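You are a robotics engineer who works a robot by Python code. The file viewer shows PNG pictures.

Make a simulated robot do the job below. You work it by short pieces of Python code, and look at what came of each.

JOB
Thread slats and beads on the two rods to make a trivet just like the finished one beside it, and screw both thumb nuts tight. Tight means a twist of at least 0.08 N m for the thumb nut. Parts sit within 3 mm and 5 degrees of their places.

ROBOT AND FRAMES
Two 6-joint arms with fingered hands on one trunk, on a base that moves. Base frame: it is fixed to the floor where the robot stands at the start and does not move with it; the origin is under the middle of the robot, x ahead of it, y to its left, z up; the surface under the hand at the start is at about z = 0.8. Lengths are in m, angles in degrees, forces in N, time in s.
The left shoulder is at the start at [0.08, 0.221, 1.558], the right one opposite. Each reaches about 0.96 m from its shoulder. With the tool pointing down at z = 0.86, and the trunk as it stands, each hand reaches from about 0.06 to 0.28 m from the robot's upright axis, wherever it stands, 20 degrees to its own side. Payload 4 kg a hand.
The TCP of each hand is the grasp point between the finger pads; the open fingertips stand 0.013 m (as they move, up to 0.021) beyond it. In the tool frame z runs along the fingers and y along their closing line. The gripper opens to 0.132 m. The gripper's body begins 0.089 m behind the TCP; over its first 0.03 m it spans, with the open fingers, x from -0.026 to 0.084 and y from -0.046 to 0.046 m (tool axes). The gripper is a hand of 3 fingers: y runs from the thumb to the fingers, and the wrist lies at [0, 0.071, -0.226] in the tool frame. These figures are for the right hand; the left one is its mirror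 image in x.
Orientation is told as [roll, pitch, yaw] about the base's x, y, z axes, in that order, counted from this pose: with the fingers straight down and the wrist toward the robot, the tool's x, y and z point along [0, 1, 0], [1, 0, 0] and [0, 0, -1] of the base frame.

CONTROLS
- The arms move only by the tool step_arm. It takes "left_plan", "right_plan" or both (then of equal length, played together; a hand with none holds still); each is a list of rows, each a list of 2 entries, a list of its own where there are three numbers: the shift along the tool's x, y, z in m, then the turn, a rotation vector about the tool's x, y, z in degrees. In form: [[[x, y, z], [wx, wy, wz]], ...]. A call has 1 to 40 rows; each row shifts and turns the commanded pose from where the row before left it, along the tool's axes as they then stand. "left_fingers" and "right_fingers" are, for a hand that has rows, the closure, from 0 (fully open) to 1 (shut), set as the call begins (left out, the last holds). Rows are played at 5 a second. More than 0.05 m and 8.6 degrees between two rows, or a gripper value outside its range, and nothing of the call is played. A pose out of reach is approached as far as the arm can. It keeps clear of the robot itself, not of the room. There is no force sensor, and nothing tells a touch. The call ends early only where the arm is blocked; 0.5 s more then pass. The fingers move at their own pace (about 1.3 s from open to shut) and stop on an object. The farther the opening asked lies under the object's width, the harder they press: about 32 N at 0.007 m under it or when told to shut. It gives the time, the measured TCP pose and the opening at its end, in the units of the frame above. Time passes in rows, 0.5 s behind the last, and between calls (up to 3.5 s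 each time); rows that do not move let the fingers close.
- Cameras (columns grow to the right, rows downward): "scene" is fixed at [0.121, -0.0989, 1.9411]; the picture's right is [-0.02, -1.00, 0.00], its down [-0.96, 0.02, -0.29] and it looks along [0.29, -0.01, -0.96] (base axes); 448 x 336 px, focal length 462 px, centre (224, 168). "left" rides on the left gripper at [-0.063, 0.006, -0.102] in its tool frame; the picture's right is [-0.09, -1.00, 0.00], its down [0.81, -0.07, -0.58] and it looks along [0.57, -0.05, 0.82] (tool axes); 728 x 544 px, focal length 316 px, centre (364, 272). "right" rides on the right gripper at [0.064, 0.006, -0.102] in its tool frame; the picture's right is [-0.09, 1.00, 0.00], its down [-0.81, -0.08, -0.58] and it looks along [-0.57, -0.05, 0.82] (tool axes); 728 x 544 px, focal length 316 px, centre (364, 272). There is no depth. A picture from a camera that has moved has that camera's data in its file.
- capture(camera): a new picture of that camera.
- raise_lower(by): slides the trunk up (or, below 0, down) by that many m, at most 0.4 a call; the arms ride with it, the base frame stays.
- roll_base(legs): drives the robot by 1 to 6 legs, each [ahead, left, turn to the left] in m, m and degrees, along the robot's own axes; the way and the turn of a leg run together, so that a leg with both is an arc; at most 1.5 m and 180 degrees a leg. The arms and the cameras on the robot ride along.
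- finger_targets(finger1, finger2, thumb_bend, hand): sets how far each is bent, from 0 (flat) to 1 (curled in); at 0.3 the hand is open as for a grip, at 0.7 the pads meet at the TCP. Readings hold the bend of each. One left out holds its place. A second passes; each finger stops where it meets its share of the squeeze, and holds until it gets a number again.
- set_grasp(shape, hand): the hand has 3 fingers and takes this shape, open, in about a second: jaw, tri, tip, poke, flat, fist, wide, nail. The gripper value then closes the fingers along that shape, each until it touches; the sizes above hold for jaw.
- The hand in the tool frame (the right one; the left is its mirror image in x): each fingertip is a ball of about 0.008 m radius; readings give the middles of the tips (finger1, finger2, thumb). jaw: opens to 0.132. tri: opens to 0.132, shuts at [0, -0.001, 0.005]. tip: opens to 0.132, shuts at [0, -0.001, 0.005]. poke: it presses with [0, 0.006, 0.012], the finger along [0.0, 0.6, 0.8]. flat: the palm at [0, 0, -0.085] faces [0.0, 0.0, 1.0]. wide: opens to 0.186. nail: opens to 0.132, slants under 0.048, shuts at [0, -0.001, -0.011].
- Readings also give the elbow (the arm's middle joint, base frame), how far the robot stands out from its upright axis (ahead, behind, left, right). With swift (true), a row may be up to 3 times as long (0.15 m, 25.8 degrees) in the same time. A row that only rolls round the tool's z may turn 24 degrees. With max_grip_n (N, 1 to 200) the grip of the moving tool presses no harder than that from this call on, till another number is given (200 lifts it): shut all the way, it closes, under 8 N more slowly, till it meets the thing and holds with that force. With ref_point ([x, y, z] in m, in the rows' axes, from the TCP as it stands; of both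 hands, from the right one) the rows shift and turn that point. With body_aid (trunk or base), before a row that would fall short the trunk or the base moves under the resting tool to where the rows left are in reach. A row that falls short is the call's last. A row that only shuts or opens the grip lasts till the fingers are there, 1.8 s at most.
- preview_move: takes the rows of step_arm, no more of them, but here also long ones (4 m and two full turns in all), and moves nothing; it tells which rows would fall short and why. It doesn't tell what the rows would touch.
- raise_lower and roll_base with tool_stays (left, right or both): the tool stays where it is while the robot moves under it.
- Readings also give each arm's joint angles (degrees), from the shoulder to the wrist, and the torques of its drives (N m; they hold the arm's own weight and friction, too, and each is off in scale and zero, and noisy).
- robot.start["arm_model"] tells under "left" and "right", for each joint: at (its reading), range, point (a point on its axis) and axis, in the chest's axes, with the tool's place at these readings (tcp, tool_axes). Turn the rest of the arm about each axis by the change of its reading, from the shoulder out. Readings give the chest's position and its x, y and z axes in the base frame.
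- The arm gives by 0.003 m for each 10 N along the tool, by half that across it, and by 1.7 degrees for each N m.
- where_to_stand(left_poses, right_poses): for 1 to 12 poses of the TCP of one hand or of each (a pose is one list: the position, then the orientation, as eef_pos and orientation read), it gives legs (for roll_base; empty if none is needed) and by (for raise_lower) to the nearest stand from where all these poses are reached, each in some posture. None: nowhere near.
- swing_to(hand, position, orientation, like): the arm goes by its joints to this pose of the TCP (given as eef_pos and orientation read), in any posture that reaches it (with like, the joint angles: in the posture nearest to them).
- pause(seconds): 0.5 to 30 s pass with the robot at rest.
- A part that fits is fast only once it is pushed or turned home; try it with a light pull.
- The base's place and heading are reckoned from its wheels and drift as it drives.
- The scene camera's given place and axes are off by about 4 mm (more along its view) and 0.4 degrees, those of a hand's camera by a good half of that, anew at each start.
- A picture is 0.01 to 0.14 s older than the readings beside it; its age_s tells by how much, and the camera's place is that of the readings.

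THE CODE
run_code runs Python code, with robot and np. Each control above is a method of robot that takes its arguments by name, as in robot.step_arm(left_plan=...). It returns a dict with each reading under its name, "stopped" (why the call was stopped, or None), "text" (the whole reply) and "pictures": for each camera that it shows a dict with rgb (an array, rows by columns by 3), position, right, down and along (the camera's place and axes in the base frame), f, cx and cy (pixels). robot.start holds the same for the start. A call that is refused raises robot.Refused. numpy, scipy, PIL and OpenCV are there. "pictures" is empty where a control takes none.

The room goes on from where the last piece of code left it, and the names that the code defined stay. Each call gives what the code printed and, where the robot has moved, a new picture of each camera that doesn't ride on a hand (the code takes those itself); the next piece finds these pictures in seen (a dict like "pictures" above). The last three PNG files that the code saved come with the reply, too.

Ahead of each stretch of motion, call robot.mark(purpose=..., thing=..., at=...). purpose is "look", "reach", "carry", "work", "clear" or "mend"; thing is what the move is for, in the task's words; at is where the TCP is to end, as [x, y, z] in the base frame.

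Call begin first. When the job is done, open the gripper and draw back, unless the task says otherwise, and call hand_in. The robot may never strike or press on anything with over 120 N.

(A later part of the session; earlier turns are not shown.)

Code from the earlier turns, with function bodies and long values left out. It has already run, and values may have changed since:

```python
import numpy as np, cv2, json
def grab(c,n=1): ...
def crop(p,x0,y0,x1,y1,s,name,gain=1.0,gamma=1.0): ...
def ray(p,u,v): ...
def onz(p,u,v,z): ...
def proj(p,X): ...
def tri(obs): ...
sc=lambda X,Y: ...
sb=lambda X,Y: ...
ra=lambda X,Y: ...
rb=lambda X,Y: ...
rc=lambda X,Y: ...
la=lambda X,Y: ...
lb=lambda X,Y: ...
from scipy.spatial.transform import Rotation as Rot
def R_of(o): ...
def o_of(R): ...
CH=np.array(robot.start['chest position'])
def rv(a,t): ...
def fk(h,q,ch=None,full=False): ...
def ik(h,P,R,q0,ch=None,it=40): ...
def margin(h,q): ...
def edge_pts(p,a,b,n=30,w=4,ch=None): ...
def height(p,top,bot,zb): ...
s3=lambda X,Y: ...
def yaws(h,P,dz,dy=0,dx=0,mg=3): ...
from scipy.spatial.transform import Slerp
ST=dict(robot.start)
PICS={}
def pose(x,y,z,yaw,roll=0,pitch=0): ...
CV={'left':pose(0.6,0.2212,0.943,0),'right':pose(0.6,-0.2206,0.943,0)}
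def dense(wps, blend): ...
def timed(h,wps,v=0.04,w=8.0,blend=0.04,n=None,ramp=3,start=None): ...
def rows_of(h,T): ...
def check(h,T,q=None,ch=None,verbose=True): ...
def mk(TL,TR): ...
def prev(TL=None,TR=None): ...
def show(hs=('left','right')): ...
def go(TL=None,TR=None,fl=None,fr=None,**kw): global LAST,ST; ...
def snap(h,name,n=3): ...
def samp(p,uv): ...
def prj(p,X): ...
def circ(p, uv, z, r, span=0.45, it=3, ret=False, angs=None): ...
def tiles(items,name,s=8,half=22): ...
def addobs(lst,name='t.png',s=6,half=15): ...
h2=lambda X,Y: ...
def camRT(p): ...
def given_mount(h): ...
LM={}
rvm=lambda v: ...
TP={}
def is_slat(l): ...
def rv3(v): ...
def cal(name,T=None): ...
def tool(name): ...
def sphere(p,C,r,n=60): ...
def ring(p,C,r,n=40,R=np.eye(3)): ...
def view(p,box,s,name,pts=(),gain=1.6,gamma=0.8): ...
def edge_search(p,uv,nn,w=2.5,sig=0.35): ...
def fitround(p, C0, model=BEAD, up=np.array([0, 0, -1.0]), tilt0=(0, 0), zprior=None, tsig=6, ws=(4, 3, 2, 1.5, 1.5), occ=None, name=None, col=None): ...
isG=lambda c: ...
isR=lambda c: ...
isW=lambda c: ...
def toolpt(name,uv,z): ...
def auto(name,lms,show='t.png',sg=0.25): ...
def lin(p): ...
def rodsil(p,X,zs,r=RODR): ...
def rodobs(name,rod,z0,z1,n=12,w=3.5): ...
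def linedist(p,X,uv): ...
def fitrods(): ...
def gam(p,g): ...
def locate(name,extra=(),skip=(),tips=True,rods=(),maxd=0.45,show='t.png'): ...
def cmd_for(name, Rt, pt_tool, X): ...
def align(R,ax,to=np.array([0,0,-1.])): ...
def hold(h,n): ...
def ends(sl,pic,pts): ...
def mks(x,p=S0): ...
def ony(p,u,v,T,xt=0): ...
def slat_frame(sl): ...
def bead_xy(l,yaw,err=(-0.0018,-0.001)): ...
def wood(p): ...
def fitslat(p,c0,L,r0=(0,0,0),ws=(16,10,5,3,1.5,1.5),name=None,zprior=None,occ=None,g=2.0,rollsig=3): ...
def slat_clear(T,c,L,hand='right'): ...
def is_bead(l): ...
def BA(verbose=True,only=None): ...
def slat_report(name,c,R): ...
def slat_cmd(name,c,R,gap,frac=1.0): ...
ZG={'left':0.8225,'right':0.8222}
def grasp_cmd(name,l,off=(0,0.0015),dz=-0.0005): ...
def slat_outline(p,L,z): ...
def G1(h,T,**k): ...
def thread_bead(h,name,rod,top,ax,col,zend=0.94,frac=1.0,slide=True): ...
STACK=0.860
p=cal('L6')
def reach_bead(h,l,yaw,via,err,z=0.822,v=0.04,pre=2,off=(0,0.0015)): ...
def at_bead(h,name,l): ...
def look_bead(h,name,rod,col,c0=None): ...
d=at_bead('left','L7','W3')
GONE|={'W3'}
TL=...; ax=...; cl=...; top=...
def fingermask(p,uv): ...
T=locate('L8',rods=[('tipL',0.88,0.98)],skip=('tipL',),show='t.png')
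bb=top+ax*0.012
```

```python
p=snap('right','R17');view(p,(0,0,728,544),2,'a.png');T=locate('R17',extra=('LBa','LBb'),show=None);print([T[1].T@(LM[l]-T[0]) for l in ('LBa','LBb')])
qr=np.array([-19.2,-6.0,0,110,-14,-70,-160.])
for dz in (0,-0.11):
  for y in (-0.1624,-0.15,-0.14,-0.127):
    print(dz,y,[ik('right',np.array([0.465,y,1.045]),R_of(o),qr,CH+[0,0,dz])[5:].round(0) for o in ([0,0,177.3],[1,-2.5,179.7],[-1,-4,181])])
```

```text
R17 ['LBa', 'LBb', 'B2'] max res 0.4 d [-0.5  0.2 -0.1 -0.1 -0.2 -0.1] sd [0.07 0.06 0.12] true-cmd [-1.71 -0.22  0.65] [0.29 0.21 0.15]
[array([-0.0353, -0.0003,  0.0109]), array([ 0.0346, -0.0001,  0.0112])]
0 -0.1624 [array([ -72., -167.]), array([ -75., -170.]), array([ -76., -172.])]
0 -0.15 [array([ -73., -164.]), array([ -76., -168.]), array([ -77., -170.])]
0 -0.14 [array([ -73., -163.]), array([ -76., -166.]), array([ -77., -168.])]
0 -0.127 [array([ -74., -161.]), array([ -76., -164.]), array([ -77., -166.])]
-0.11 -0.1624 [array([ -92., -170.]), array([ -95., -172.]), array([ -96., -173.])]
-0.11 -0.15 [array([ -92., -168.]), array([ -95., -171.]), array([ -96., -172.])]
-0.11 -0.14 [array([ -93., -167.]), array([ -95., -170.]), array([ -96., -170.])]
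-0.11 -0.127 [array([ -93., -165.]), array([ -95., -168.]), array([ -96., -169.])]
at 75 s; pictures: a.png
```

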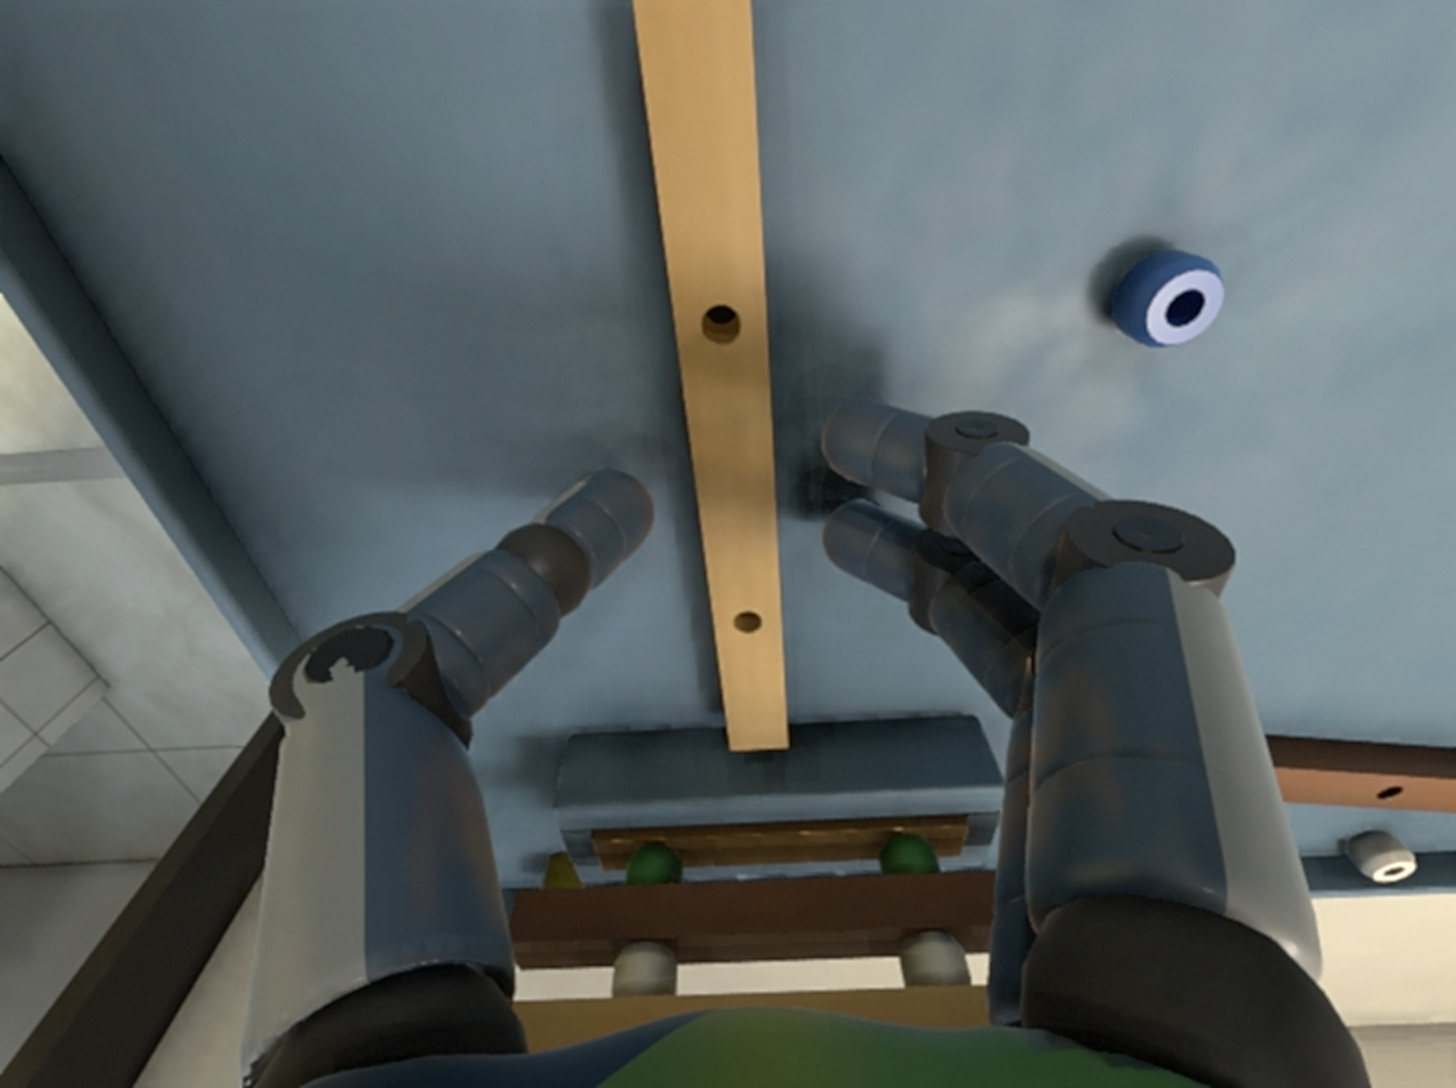

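```python
def slat_grasp_cmd(name,sl,sx,dz=-0.0005,yoff=0.0008):
    h=PICS[name]['hand'];T=TP[name];c=PICS[name]['cmd'].copy();m,u=slat_frame(sl)
    X=m-T[1]@[sx,yoff,0];c[:2]+=X[:2]-T[0][:2];c[2]+=ZG[h]+dz-T[0][2];return c
cr=slat_grasp_cmd('R17','LB',0.02);w=cr.copy();w[2]=0.828
TR=timed('right',[w,cr],v=0.005,blend=0.004)
cl=CV['left']
TL=reach_bead('left','R3',-172,[pose(0.461,-0.075,0.94,-172)],(-0.0018,-0.0011),v=0.03)
prev(TL,TR)
robot.mark(purpose='reach',thing='long light slat',at=cr[:3].tolist())
go(TL,TR,fl=0.74)
d=at_bead('left','L9','R3');view(PICS['L9'],(0,0,728,544),1,'b.png')
go(None,hold('right',3),fr=1.0,max_grip_n=10);print(ST['right_bend'])
p=snap('right','R18');sc_,sR,sx=fitslat(tool('R18'),[0.02,0.001,0.0055],0.1658,name='a.png')
```

```text
left 14 rows; min margin 42.5 at 9 [ -30.    0.    0.   82.  -30.  -53. -129.] end [ -30.    3.    0.   70.  -34.  -45. -124.]
right 8 rows; min margin 37.6 at 7 [ 17.  24.   0.  40. -45. -61. -83.] end [ 17.  24.   0.  40. -45. -61. -83.]
every row is in reach
left fingertips at the last pose, as now bent (base frame): [[0.456, 0.052, 0.817], [0.464, 0.029, 0.817], [0.483, 0.044, 0.818]]
right fingertips at the last pose, as now bent (base frame): [[0.522, -0.406, 0.817], [0.546, -0.407, 0.817], [0.533, -0.458, 0.818]]
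left cmd [   0.4711    0.043     0.822     0.        0.     -172.    ] err mm [-2.2 -1.   1.3] deg [-0.2 -0.   0.1] w 0.0342 q [-30.6, 2.2, 0.0, 70.8, -34.4, -45.0, -122.6]
right cmd [ 0.5351 -0.4311  0.821   0.      0.     88.6805] err mm [-1.6 -0.4  1.8] deg [0.1 0.2 0. ] w 0.0349 q [17.2, 22.9, 0.0, 42.2, -44.7, -61.3, -84.9]
t 78.3 chest [0.0034, -0.0025, 1.5585] stopped None
L9 ['D1b', 'R3'] max res 0.2 d [ 0.  -0.1 -0.   0.1  0.1  0.2] sd [0.09 0.19 0.26] true-cmd [-1.86 -1.29  0.68] [-0.18 -0.03  0.09]
bead in tool [-0.22  1.41  5.89] TCP z 0.8227 hole 6.41
right cmd [ 0.5351 -0.4311  0.821   0.      0.     88.6805] err mm [-0.4 -1.1  2.6] deg [-0.2  0.1  0. ] w 0.0099 q [17.1, 22.7, 0.0, 42.6, -45.0, -61.4, -84.8]
t 79.5 chest [0.0033, -0.0029, 1.5585] stopped None
[0.67, 0.68, 0.65]
centre [20.65 -2.14  5.53] rot [0.1  0.28 1.76] holes [[55.64, -1.06, 5.36], [-14.33, -3.21, 5.7]] med 0.39 n [77 13 72]
at 80 s; pictures: scene, b.png, a.png
```

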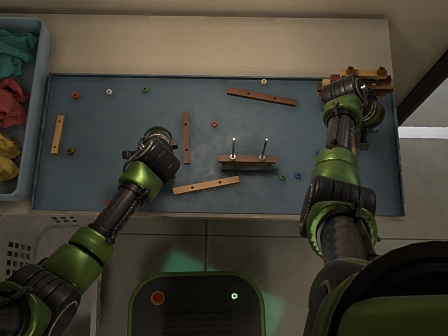

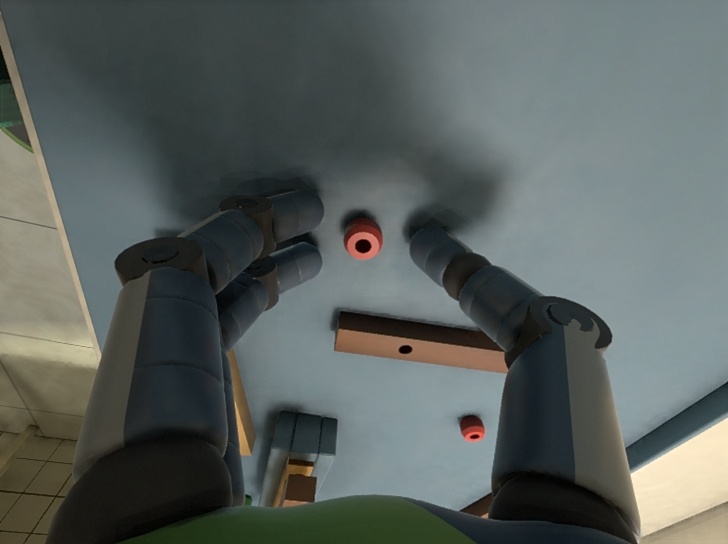

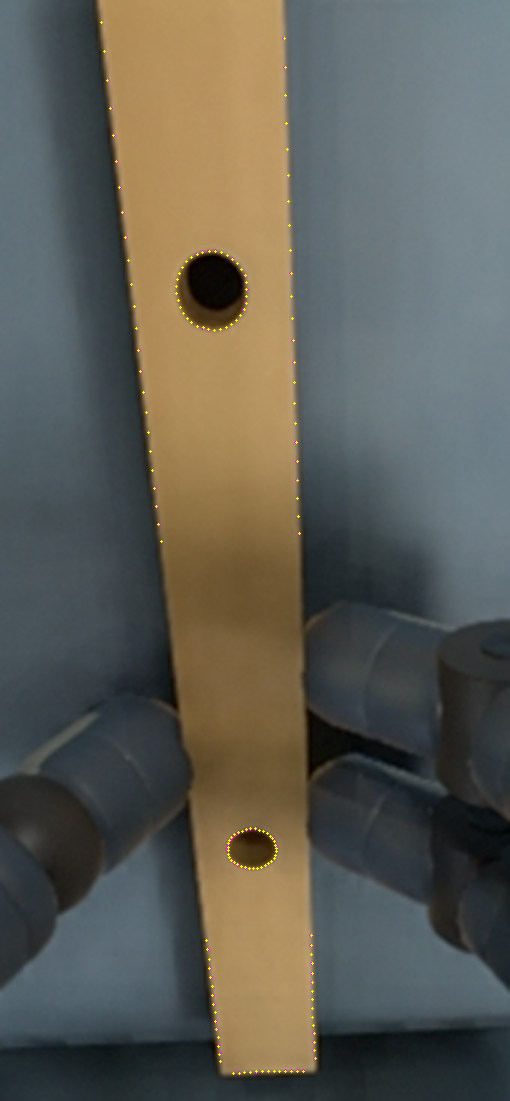

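```python
GONE|={'LB'}
c=CV['right']
TR=timed('right',[pose(c[0]-0.012,c[1],0.86,c[5]),pose(0.49,-0.40,0.98,105),pose(0.475,-0.30,1.06,140),pose(0.4623,-0.1424,1.048,179,0.5,-1.5),pose(0.4623,-0.1424,1.022,179,0.5,-1.5)],v=0.035,blend=[0.02,0.06,0.06,0.015])
prev(None,TR);print(slat_clear(TR,[0.02,0,0.005],0.166).T.round(3))
def look_slat(h,name,L,c0,r0):
    p=snap(h,name);T=locate(name,skip=('tipL','tipR'),show=None)
    c,R,x=fitslat(tool(name),c0,L,r0=r0,name='a.png');rep=slat_report(name,c,R);return c,R,x,rep
robot.mark(purpose='carry',thing='long light slat',at=[0.4623,-0.1424,1.022])
go(None,TR);print(ST['right_bend'])
sc_,sR,sx,rep=look_slat('right','R19',0.1658,sc_,sx[3:]);view(PICS['R19'],(0,0,728,544),1,'b.png',gain=1.3)
```

```text
right 17 rows; min margin 7.4 at 15 [ -15.   -6.    0.  116.  -11.  -72. -165.] end [ -15.   -7.    0.  114.  -11.  -71. -164.]
every row is in reach
right fingertips at the last pose, as now bent (base frame): [[0.449, -0.155, 1.017], [0.449, -0.131, 1.017], [0.479, -0.143, 1.017]]
[[0.232 0.232 0.23  0.224 0.215 0.197 0.171 0.142 0.114 0.088 0.066 0.05  0.04  0.036 0.033 0.017 0.007]
 [0.227 0.227 0.226 0.224 0.223 0.223 0.222 0.219 0.215 0.208 0.197 0.181 0.163 0.148 0.139 0.122 0.112]]
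right cmd [  0.4623  -0.1424   1.022    0.5     -1.5    179.    ] err mm [-2.4 -0.6  0.8] deg [ 0.2  0.1 -0.1] w 0.012 q [-14.5, -7.6, 0.0, 115.5, -10.6, -70.9, -164.4]
t 83.5 chest [0.002, -0.0008, 1.5581] stopped None
[0.68, 0.68, 0.65]
R19 ['W4', 'D3a', 'D3b', 'LAb', 'R4'] max res 0.5 d [ 0.6 -0.   0.5 -0.3 -1.6  0.2] sd [0.38 0.28 0.29] true-cmd [-1.63 -0.71  0.78] [ 0.15  0.04 -0.09]
centre [20.6  -1.67  4.81] rot [ 1.18 -0.31  1.13] holes [[55.59, -0.98, 5.0], [-14.39, -2.36, 4.61]] med 0.53 n [77 13 72]
tipR [ 0.05 -1.49  9.29] tipL [-0.2  -1.43  9.25] normal [-0.006 -0.001 -1.   ]
at 84 s; pictures: scene, a.png, b.png
```

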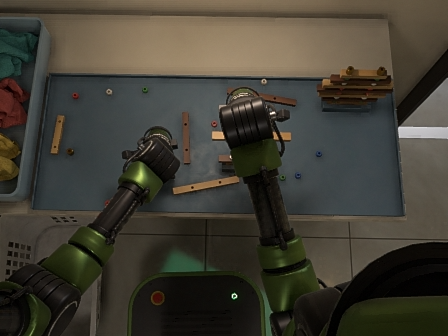

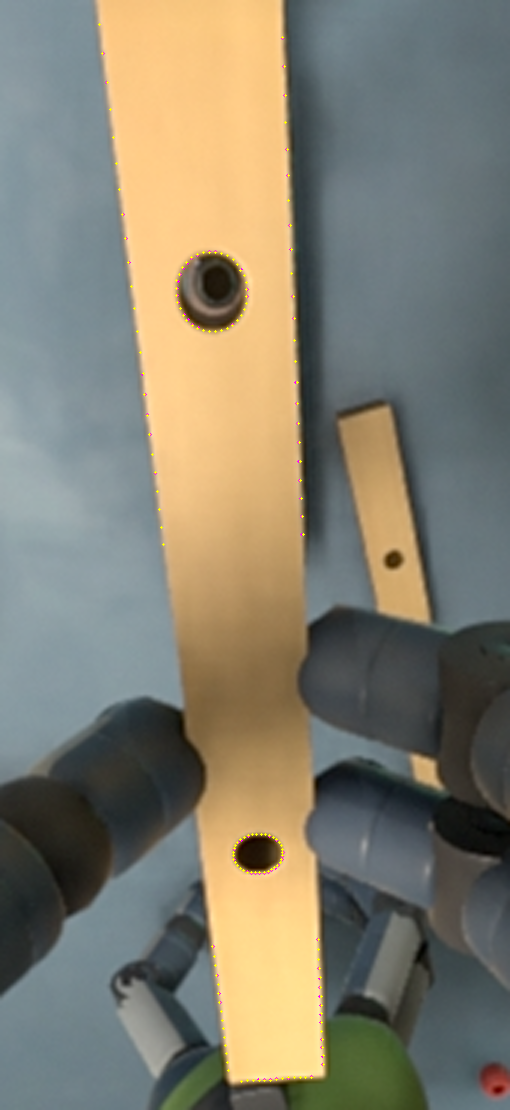

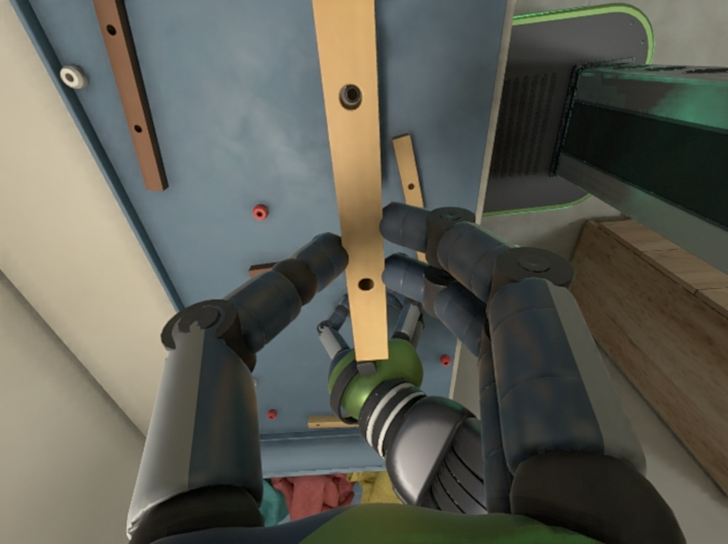

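```python
p=cal('R19');uv=prj(p,LM['tipR']);c_,r_,e_=circ(p,uv,0.9958,0.0019,span=0.3);print('tip pred',uv,'seen',c_,r_,e_,(onz(p,*c_,0.9958)-LM['tipR'])*1e3)
def thread_slat(h,name,L,c,R,x,zend=0.938,slide=True,dxy=(0,0)):
    gap=slat_report(name,c,R)[:,2].min()*1e-3
    w1=slat_cmd(name,c,R,min(0.003,gap-0.001));w2=slat_cmd(name,c,R,-0.007);w1[:2]+=dxy;w2[:2]+=dxy
    Tj=np.r_[timed(h,[w1],v=0.004,w=1.5,ramp=1),timed(h,[w2],v=0.0025,ramp=0.6,start=w1)]
    if margin(h,check(h,Tj)[-1])<1: print('LIMIT');return False
    G1(h,Tj)
    c2,R2,x2,rep=look_slat(h,name+'i',L,c,x[3:])
    if rep[:,2].max()>-4 or np.abs(x2[:3]-x[:3]).max()>1.5 or np.abs(x2[3:]-x[3:]).max()>2: print('CHECK');return False
    if not slide: return True
    cc=CV[h].copy();cc[2]=zend;cc[:2]-=0.6e-3*rep[:,:2].mean(0);G1(h,timed(h,[cc],v=0.014))
    p=snap(h,name+'d',1);view(p,(0,0,728,544),1,'c.png',gain=1.3);return True
dd=(onz(p,*c_,0.9958)-LM['tipR'])[:2]
if np.linalg.norm(dd)<0.0007:
    robot.mark(purpose='carry',thing='long light slat',at=[0.462,-0.141,0.938])
    thread_slat('right','R19',0.1658,sc_,sR,sx,dxy=dd*0.7)
```

```text
tip pred [352.1972  95.0124] seen [352.2209  94.4771] 0.0018023622490347811 0.03335229978240761 [-0.0299 -0.1653 -0.0043]
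tipR [ 0.05 -1.49  9.29] tipL [-0.2  -1.43  9.25] normal [-0.006 -0.001 -1.   ]
right 8 rows; min margin 7.6 at 0 [ -14.   -7.    0.  114.  -11.  -70. -164.] end [ -15.   -7.    0.  112.  -11.  -68. -164.]
right cmd [  0.4623  -0.1411   1.0057   0.4428  -1.147  178.7981] err mm [-1.3 -0.6  0.4] deg [ 0.  -0.1  0. ] w 0.012 q [-14.7, -8.3, 0.0, 113.4, -11.1, -67.7, -163.5]
t 85.7 chest [0.0021, -0.0007, 1.558] stopped None
R19i ['W4', 'D3a', 'D3b', 'R4'] max res 0.8 d [ 0.2  0.1 -0.   0.4 -0.   0.1] sd [0.32 0.31 0.37] true-cmd [-1.52 -0.34  1.  ] [ 0.11 -0.1   0.01]
centre [20.61 -1.67  4.81] rot [ 1.39 -0.31  1.12] holes [[55.6, -0.99, 5.0], [-14.39, -2.35, 4.61]] med 0.41 n [77 13 72]
tipR [ 0.3   0.21 -6.77] tipL [ 0.15  0.27 -6.76] normal [ 0.006 -0.001 -1.   ]
right cmd [  0.4622  -0.1412   0.938    0.4428  -1.147  178.7981] err mm [-1.8 -1.7  0. ] deg [ 0.  -0.1  0. ] w 0.0119 q [-14.7, -8.9, 0.0, 102.7, -12.3, -56.5, -160.9]
t 87.7 chest [0.002, -0.0007, 1.5581] stopped None
at 88 s; pictures: scene, a.png, c.png
```

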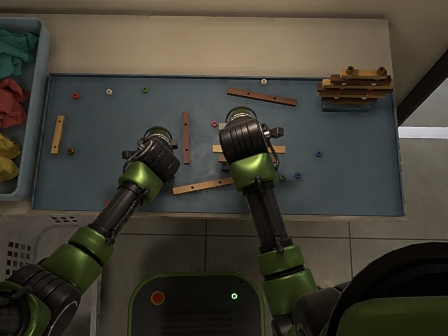

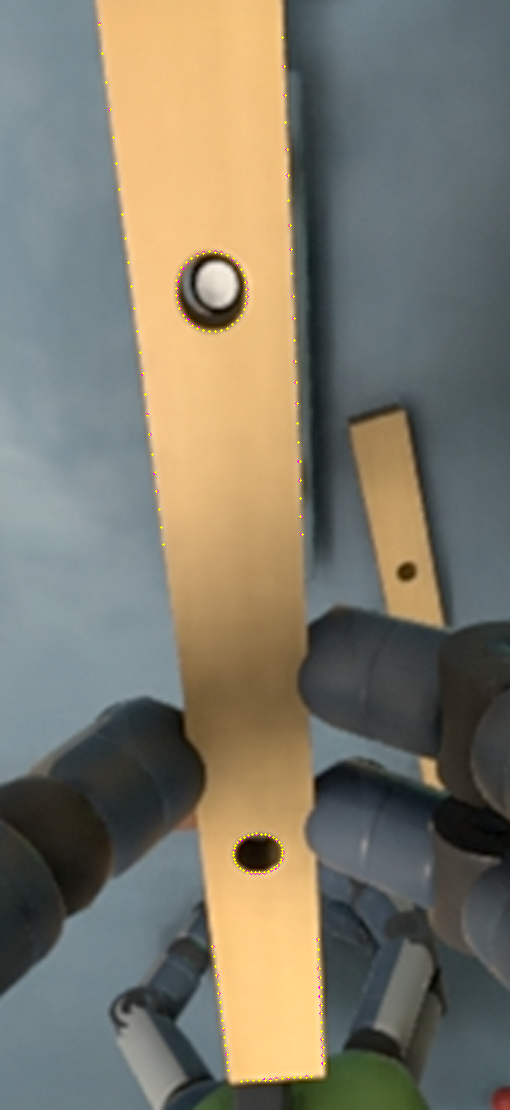

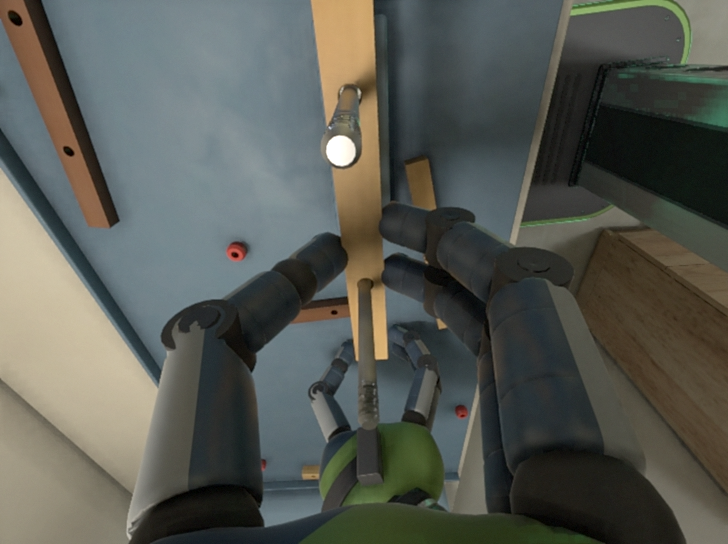

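```python
cr=CV['right']
TR=reach_bead('right','R4',155,[pose(cr[0],cr[1],1.04,178),pose(0.56,-0.10,1.03,162)],(-0.0018,0.0),z=0.821,v=0.035)
prev(None,TR);print(TR[:,[0,1,2,5]].round(3))
def arm_pts(h,q,ch=None):
    P_,R,pts,ax=fk(h,q,np.array(ST['chest position']) if ch is None else ch,True)
    el,wr=pts[2],pts[4]
    return np.r_[np.linspace(el,wr,12),np.linspace(wr,P_+R@[0,0,-0.11],6),[P_+R@[0,0,-0.04]]]
def arm_gap(QL,QR):
    n=max(len(QL),len(QR));out=[]
    for i in range(n):
        A=arm_pts('left',QL[min(i,len(QL)-1)]);B=arm_pts('right',QR[min(i,len(QR)-1)]);out.append(np.linalg.norm(A[:,None]-B[None],axis=2).min())
    return np.round(out,3)
print(arm_gap([np.array(ST['left_joint angles'])],check('right',TR)))
def mindz(h,t,q0):
    for dz in np.arange(0,-0.4,-0.01):
        q=ik(h,t[:3],R_of(t[3:]),q0,CH+[0,0,dz])
        if q is not None and q[3]>22 and margin(h,q)>3: return round(dz,2),q.round(0)
print(mindz('right',pose(0.655,-0.175,0.822,167.4),np.array([-5,20,0,50,-15,-45,-150.])))
print(mindz('right',pose(0.686,-0.218,0.822,103),np.array([-5,20,0,50,-40,-65,-90.])))
print(mindz('right',pose(0.67,-0.505,0.822,-92),np.array([25,20,0,50,40,-85,70.])))
for l in ('R1','W1','G1'): print(l,mindz('left',pose(*LM[l][:2],0.822,-150),np.array([0,20,0,50,-25,-45,-130.])))
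```

```text
right 17 rows; min margin 9.2 at 5 [ -15.   -7.    0.  116.  -12.  -71. -163.] end [ -21.   21.    0.   44.  -42.  -44. -108.]
every row is in reach
right fingertips at the last pose, as now bent (base frame): [[0.559, -0.09, 0.817], [0.57, -0.069, 0.817], [0.59, -0.092, 0.818]]
[[  0.462  -0.141   0.938 178.798]
 [  0.462  -0.141   0.938 178.798]
 [  0.462  -0.141   0.948 178.722]
 [  0.462  -0.141   0.967 178.569]
 [  0.462  -0.141   0.997 178.34 ]
 [  0.465  -0.14    1.03  177.685]
 [  0.493  -0.128   1.037 172.895]
 [  0.525  -0.115   1.032 167.768]
 [  0.551  -0.103   1.015 163.054]
 [  0.564  -0.095   0.985 160.01 ]
 [  0.568  -0.092   0.951 158.318]
 [  0.572  -0.088   0.917 156.743]
 [  0.575  -0.085   0.883 155.434]
 [  0.576  -0.084   0.854 155.007]
 [  0.576  -0.084   0.835 155.   ]
 [  0.576  -0.084   0.825 155.   ]
 [  0.576  -0.084   0.821 155.   ]]
right 17 rows; min margin 9.2 at 5 [ -15.   -7.    0.  116.  -12.  -71. -163.] end [ -21.   21.    0.   44.  -42.  -44. -108.]
[0.181 0.181 0.181 0.182 0.184 0.187 0.19  0.195 0.196 0.189 0.179 0.165 0.147 0.136 0.131 0.129 0.129]
(np.float64(-0.01), array([  -7.,   32.,    0.,   29.,  -30.,  -25., -137.]))
(np.float64(-0.11), array([ -7.,  44.,   0.,  26., -43., -71., -81.]))
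(np.float64(-0.3), array([  31.,   62.,    0.,   24.,   35., -104.,   64.]))
R1 (np.float64(-0.02), array([   3.,   34.,    0.,   26.,  -37.,  -29., -125.]))
W1 (np.float64(-0.03), array([  -7.,   37.,    0.,   24.,  -43.,  -34., -113.]))
G1 (np.float64(-0.06), array([ -16.,   38.,    0.,   27.,  -43.,  -44., -107.]))
at 88 s; pictures: scene
```

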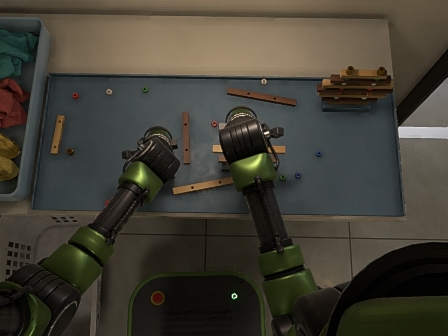

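```python
robot.mark(purpose='reach',thing='red bead',at=TR[-1,:3].tolist())
go(None,TR,fr=0.74)
d=at_bead('right','R20','R4');view(PICS['R20'],(0,0,728,544),1,'b.png')
STACK=0.885
if abs(d[0])<0.0013 and abs(d[1]-0.0015)<0.002 and d[2]<0.0068:
    GONE|={'R4'}
    c=CV['right'];robot.mark(purpose='carry',thing='red bead',at=[0.4645,-0.198,1.021])
    TR=np.r_[hold('right',6),timed('right',[pose(c[0],c[1],0.93,155),pose(0.56,-0.12,1.05,158),pose(0.4645,-0.1978,1.045,164,-0.5,-2),pose(0.4645,-0.1978,1.021,164,-0.5,-2)],v=0.04,blend=[0.06,0.04,0.015])]
    check('right',TR);go(None,TR,fr=1.0,max_grip_n=5);print(ST['right_bend'])
    top,ax=look_bead('right','R21','tipR',isR)
```

```text
right cmd [  0.5761  -0.0839   0.821    0.       0.     155.    ] err mm [-1.2 -0.9  2. ] deg [0.  0.1 0.1] w 0.0344 q [-21.2, 19.5, 0.0, 47.7, -40.9, -44.9, -110.0]
t 92.7 chest [0.0031, 0.0001, 1.5583] stopped None
R20 ['D3a', 'D1a', 'R4', 'R3'] max res 0.8 d [-0.1  0.3 -0.1  0.2  0.2 -0.4] sd [0.06 0.05 0.05] true-cmd [-1.01  0.09  1.78] [0.09 0.11 0.1 ]
bead in tool [0.43 2.14 6.  ] TCP z 0.8228 hole 6.41
right 18 rows; min margin 14.5 at 16 [  -7.   -7.    0.  116.  -14.  -74. -158.] end [  -7.   -7.    0.  115.  -14.  -72. -157.]
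right cmd [  0.4645  -0.1978   1.021   -0.5     -2.     164.    ] err mm [-1.7 -0.6  0.4] deg [ 0.1  0.1 -0.2] w 0.0054 q [-6.8, -8.1, 0.0, 115.9, -14.2, -72.3, -156.7]
t 97.9 chest [0.0021, -0.0001, 1.5584] stopped None
[0.7, 0.68, 0.68]
R21 tipR width 5.21 off [-0.1  0.1  0.   0.1  0.1  0.3 -0.1]
R21 ['W4', 'G4', 'D3a', 'D3b', 'tipL'] max res 0.8 d [ 0.3 -0.1  0.1  0.1 -0.9 -0.8] sd [0.12 0.24 0.21] true-cmd [-2.56 -0.38  0.42] [ 0.11 -0.03 -0.2 ]
top [-1.56  4.05 10.12] tilt [ 6.2 -0.6] bottom [-1.69  2.76 22.05] med 2.07 n 147
bottom - tip [-1.2477  1.9151  3.6952] axis [ 0.0757  0.0003 -0.9971]
at 98 s; pictures: scene, b.png, a.png, d.png
```

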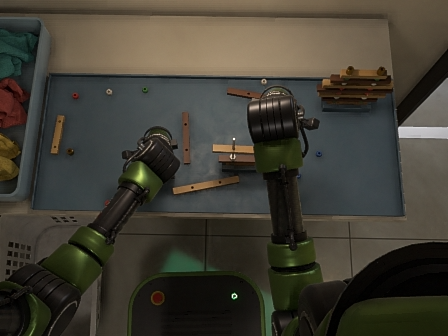

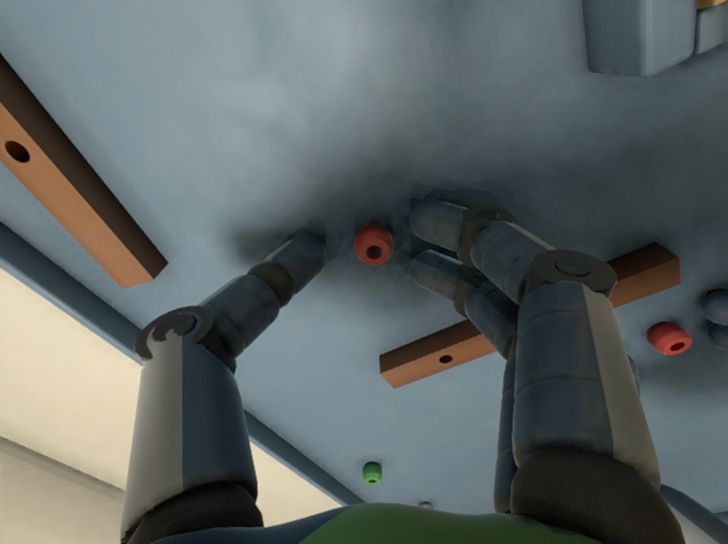

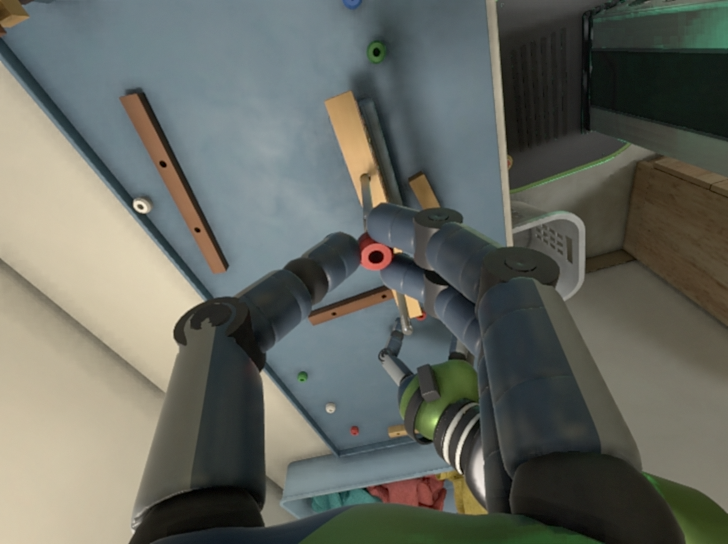

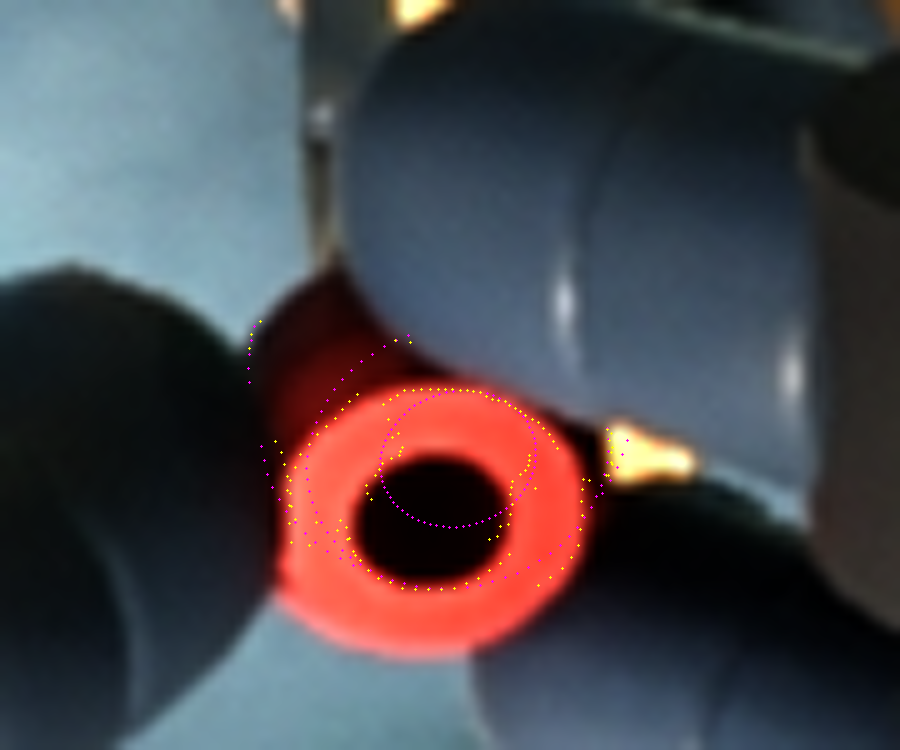

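```python
def seed_bead(name,z=0.0064,rh=0.0032,rt=0.0062):
    p=tool(name);best=None;th=np.linspace(0,2*np.pi,24,endpoint=False);U=np.c_[np.cos(th),np.sin(th),0*th]
    G=np.array([[x,y,z] for x in np.arange(-0.007,0.0071,0.0003) for y in np.arange(-0.004,0.0081,0.0003)])
    a=samp(p,prj(p,G[:,None]+U[None]*(rh-0.0007))).sum(-1);b=samp(p,prj(p,G[:,None]+U[None]*(rh+0.0008))).sum(-1);c=samp(p,prj(p,G[:,None]+U[None]*(rh+0.0018))).sum(-1)
    sc=np.percentile(b-a,20,axis=1)+np.mean(b-a,1)-np.abs(b-c).mean(1)
    return G[sc.argmax()]
def look_bead(h,name,rod,col,c0=None,new=True):
    p=snap(h,name) if new else PICS[name];view(p,(0,0,728,544),1,'a.png',gain=1.4)
    T=locate(name,rods=[(rod,STACK+0.02,0.98)] if STACK<0.94 else [],skip=(rod,),show=None)
    top,ax,tl=fitround(gam(tool(name),2.1),c0 if c0 is not None else seed_bead(name),col=col,name='d.png',tilt0=(2,0),ws=(3,3,2,1.5,1.5))
    bb=top+ax*0.012;print('bottom - tip',(T[0]+T[1]@bb-LM[rod])*1e3,'axis',T[1]@ax);return top,ax
top,ax=look_bead('right','R21','tipR',isR,new=False)
```

```text
R21 tipR width 5.21 off [-0.1  0.1  0.   0.1  0.1  0.3 -0.1]
R21 ['W4', 'G4', 'D3a', 'D3b', 'tipL'] max res 0.8 d [ 0.3 -0.1  0.1  0.1 -0.9 -0.8] sd [0.12 0.24 0.21] true-cmd [-2.56 -0.38  0.42] [ 0.11 -0.03 -0.2 ]
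top [-2.2   2.73  6.45] tilt [ 4.5 -0.2] bottom [-2.23  1.78 18.41] med 0.51 n 176
bottom - tip [-0.0392  2.0949  7.3043] axis [ 0.0464  0.0009 -0.9989]
at 98 s; pictures: a.png, d.png
```

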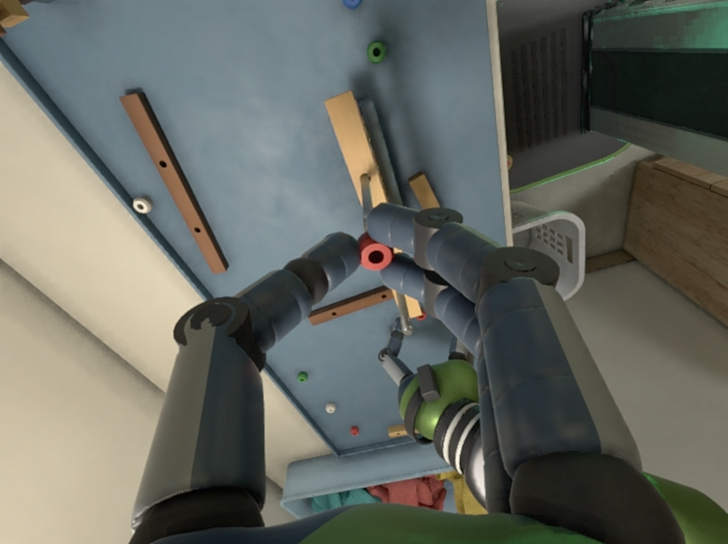

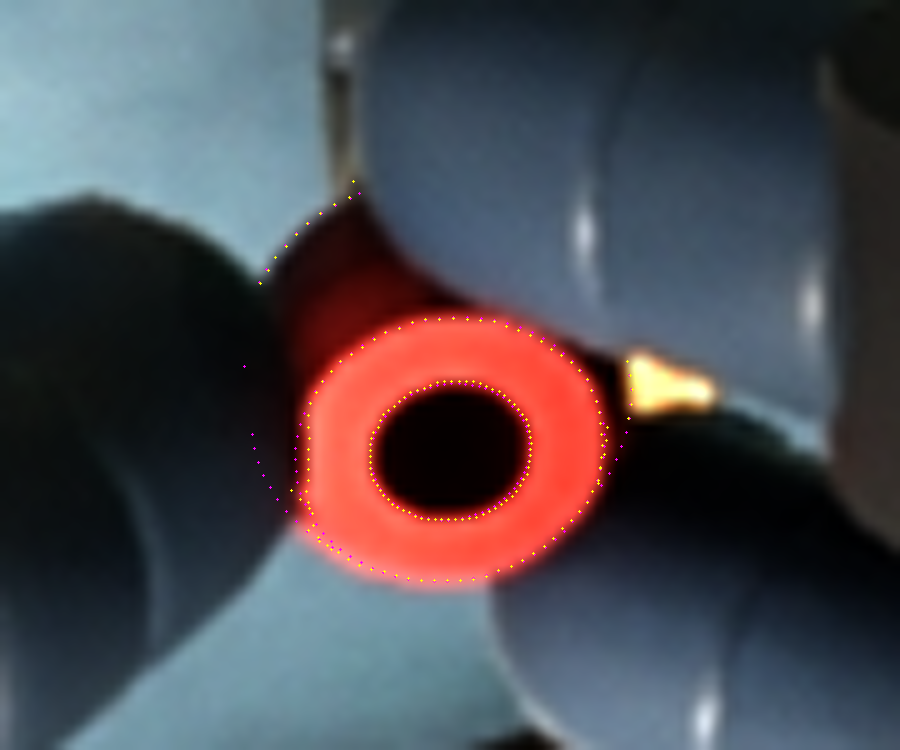

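```python
robot.mark(purpose='carry',thing='red bead',at=[0.465,-0.2,0.93])
thread_bead('right','R21','tipR',top,ax,isR,zend=0.93)
```

```text
right cmd [  0.4654  -0.1999   1.0071   0.2958  -4.5403 163.9495] err mm [-0.9 -0.3  0.6] deg [ 0.1  0.  -0.3] w 0.0055 q [-6.1, -6.7, 0.0, 112.7, -13.4, -73.1, -157.6]
t 99.5 chest [0.0021, -0.0001, 1.5583] stopped None
R21i tipR width 5.21 off [-0.4 -0.3 -0.4 -0.5 -0.5 -0.6 -0.6 -0.6 -0.9]
R21i ['W4', 'G4', 'D3a', 'D3b', 'D1b', 'R3', 'tipL'] max res 1.2 d [-0.6  0.4 -0.2 -0.1 -1.7  1. ] sd [0.12 0.22 0.17] true-cmd [-2.16 -0.22  1.04] [ 0.15 -0.06 -0.21]
top [-2.4   2.28  6.51] tilt [0.4 1.2] bottom [-2.15  2.2  18.5 ] med 0.48 n 176
bottom-tip [-0.025   0.2158 -5.9405] shift px [-1.0636  0.4209] turn 4.358682838072956
CHECK
at 100 s; pictures: scene, b.png
```

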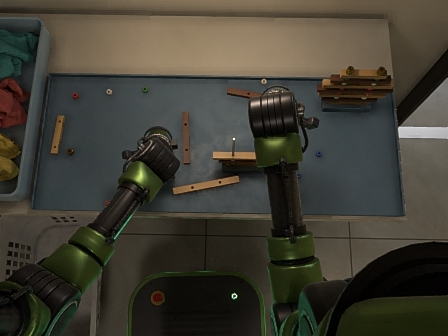

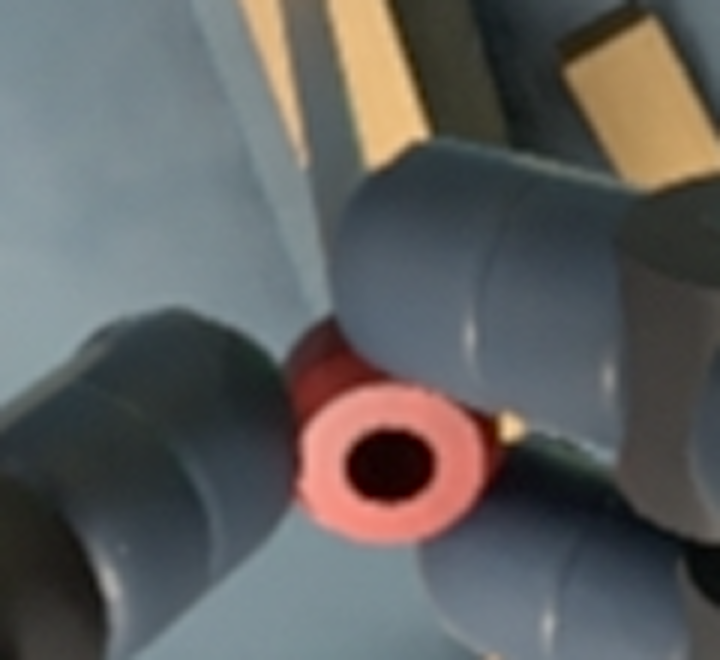

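```python
t2=np.array([-2.4,2.28,6.51])*1e-3;a2=rv3(np.radians([0.4,1.2,0]))@np.array([0,0,1.]);T=TP['R21i']
Rt=Slerp([0,1],Rot.from_matrix([T[1],align(T[1],a2)]))(0.6).as_matrix()
w1=cmd_for('R21i',Rt,t2+a2*0.008,LM['tipR']+[0,0,-0.012]);w2=w1.copy();w2[2]=0.93;print(w1)
go(None,timed('right',[w1,w2],v=0.014,w=1,blend=0.004))
p=snap('right','R21d',1);view(p,(290,150,460,330),4,'c.png',gain=1.6)
```

```text
[  0.4645  -0.2001   0.9972  -0.5045  -2.0676 164.0024]
right cmd [  0.4645  -0.2001   0.93    -0.5045  -2.0676 164.0024] err mm [-2.5  0.1  0.5] deg [ 0.1  0.1 -0.2] w 0.0056 q [-6.3, -8.8, 0.0, 101.5, -15.6, -57.9, -153.1]
t 102.2 chest [0.0019, -0.0001, 1.5584] stopped None
at 102 s; pictures: scene, c.png
```

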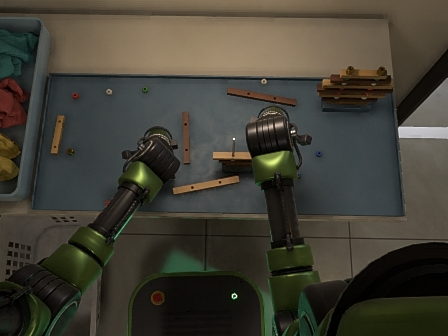

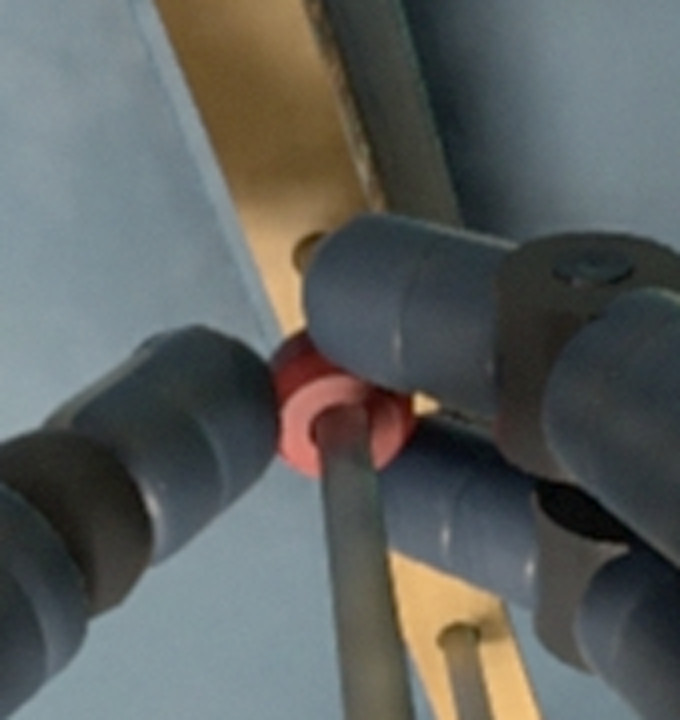

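```python
GONE|={'R3'}
cr=CV['right'];cl=CV['left']
TR=np.r_[hold('right',2),timed('right',[pose(0.452,-0.245,0.933,162,-0.5,-2),pose(0.50,-0.315,0.96,145)],v=0.025,blend=0.025)]
TL=np.r_[hold('left',6),timed('left',[pose(cl[0],cl[1],0.93,-172),pose(0.468,-0.02,1.055,-172),pose(0.467,-0.1265,1.045,-172,0.6,-1.7),pose(0.467,-0.1265,1.021,-172,0.6,-1.7)],v=0.04,blend=[0.06,0.05,0.015])]
print(arm_gap(check('left',TL),check('right',TR)));prev(TL,TR)
robot.mark(purpose='carry',thing='red bead',at=[0.467,-0.1265,1.021])
go(TL,TR,fl=1.0,fr=0.74,max_grip_n=5);print(ST['left_bend'])
top,ax=look_bead('left','L10','tipL',isR)
```

```text
left 18 rows; min margin 31.6 at 15 [ -46.   15.    0.   93.  -30.  -83. -129.] end [ -47.   16.    0.   87.  -31.  -80. -125.]
right 10 rows; min margin 14.0 at 4 [   0.   -9.    0.  102.  -13.  -57. -158.] end [   8.   -2.    0.   99.  -19.  -61. -149.]
[0.235 0.235 0.242 0.254 0.273 0.293 0.306 0.308 0.304 0.295 0.282 0.268 0.254 0.227 0.191 0.159 0.144 0.142]
left 18 rows; min margin 31.6 at 15 [ -46.   15.    0.   93.  -30.  -83. -129.] end [ -47.   16.    0.   87.  -31.  -80. -125.]
right 10 rows; min margin 14.0 at 4 [   0.   -9.    0.  102.  -13.  -57. -158.] end [   8.   -2.    0.   99.  -19.  -61. -149.]
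every row is in reach
left fingertips at the last pose, as now bent (base frame): [[0.439, -0.119, 1.016], [0.442, -0.143, 1.017], [0.491, -0.124, 1.016]]
right fingertips at the last pose, as now bent (base frame): [[0.485, -0.321, 0.955], [0.495, -0.299, 0.955], [0.508, -0.323, 0.956]]
left cmd [   0.467    -0.1265    1.021     0.6      -1.7    -172.    ] err mm [-2.5  0.6 -0.4] deg [0.1 0.  0.1] w 0.0028 q [-47.9, 15.2, 0.0, 88.2, -31.2, -80.7, -125.0]
right cmd [  0.5    -0.315   0.96    0.      0.    145.   ] err mm [-1.5 -1.3  0.3] deg [ 0.  -0.1 -0.2] w 0.0334 q [8.6, -3.0, 0.0, 100.3, -19.0, -61.6, -149.7]
t 107.4 chest [0.0037, -0.0006, 1.5579] stopped None
[0.67, 0.71, 0.7]
L10 tipL width 5.43 off [-0.7 -0.6 -0.6 -0.6 -0.5 -0.6 -0.5 -0.4 -0.7 -0.6 -0.9 -0.8]
L10 ['W4', 'D3a', 'D3b', 'LAb', 'B2', 'tipR'] max res 1.0 d [ 0.2 -0.6  0.7  0.1  1.9 -0.4] sd [0.12 0.24 0.25] true-cmd [-1.75 -0.39 -0.31] [0.13 0.08 0.05]
top [-2.15  4.11  6.26] tilt [-0.1 -0.6] bottom [-2.28  4.13 18.26] med 0.94 n 187
bottom - tip [-2.9843  1.9482  6.7821] axis [-0.0328 -0.0015 -0.9995]
at 107 s; pictures: scene, a.png, d.png
```

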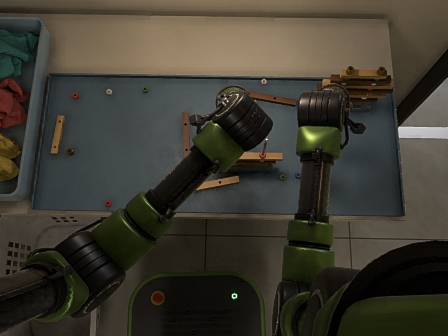

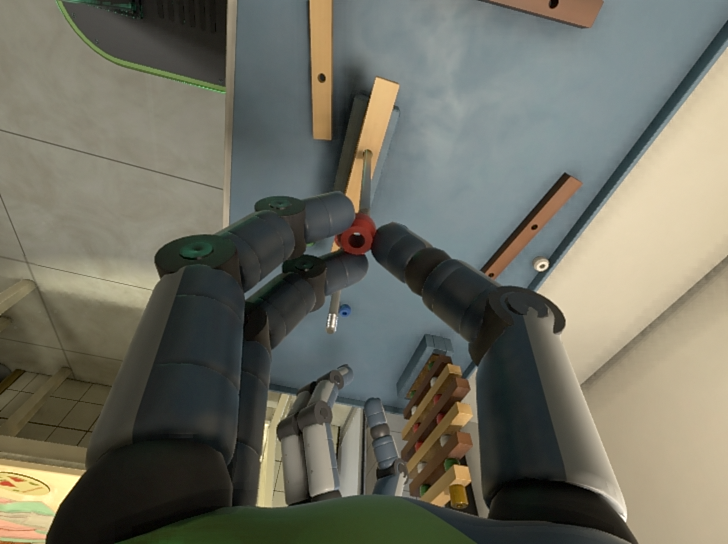

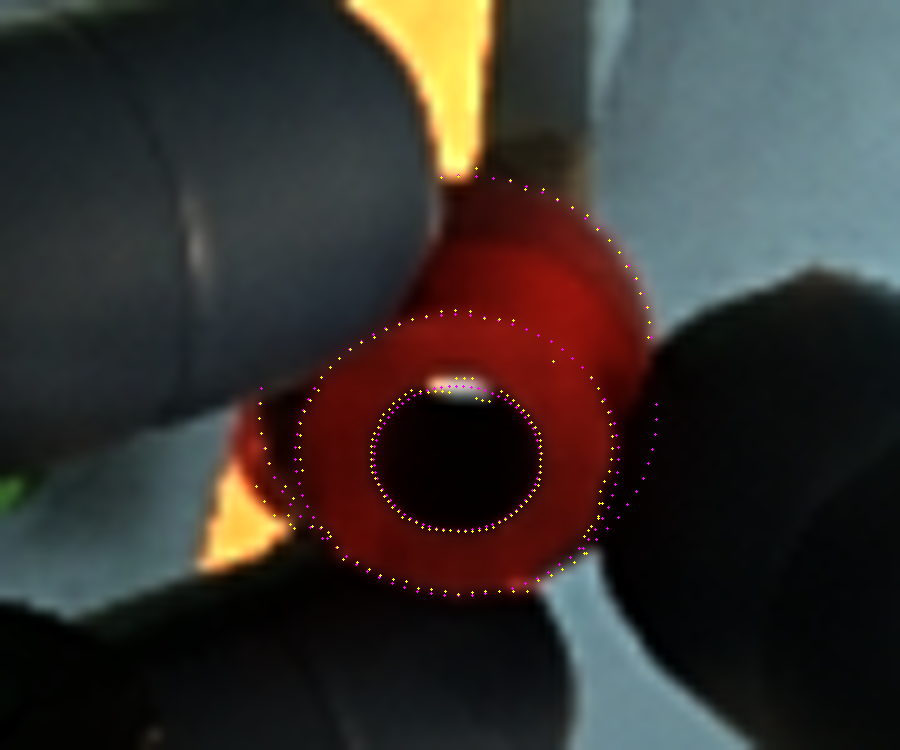

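```python
robot.mark(purpose='carry',thing='red bead',at=[0.469,-0.128,0.93])
thread_bead('left','L10','tipL',top,ax,isR,zend=0.93,frac=0.7)
```

```text
left cmd [   0.4696   -0.1285    1.0078    0.7266   -0.3885 -171.9992] err mm [-1.3 -0.7 -0.3] deg [ 0.2  0.1 -0. ] w 0.0028 q [-48.3, 15.1, 0.0, 86.0, -32.6, -78.1, -123.2]
t 109.0 chest [0.0037, -0.0008, 1.5578] stopped None
L10i tipL width 5.31 off [0.6 0.6 0.4 0.5 0.6 0.5 0.6 0.7 0.7 0.8 1. ]
L10i ['W4', 'D3a', 'LAb', 'B2', 'tipR'] max res 1.5 d [-0.3 -0.5  0.8  0.8 -1.   0.2] sd [0.11 0.25 0.26] true-cmd [-1.51 -1.83  0.11] [0.22 0.06 0.02]
top [-2.12  4.15  6.16] tilt [ 0.9 -1.4] bottom [-2.42  3.95 18.16] med 0.75 n 187
bottom-tip [ 0.416  -1.2587 -5.9701] shift px [-0.1103  0.1879] turn 1.3049669105555186
left cmd [   0.4696   -0.1285    0.93      0.7266   -0.3885 -171.9992] err mm [-1.3 -2.9 -0.9] deg [ 0.3  0.3 -0. ] w 0.0028 q [-48.3, 15.6, 0.0, 72.2, -34.9, -67.1, -115.5]
t 111.2 chest [0.0037, -0.0006, 1.5579] stopped None
at 111 s; pictures: scene, b.png, c.png
```

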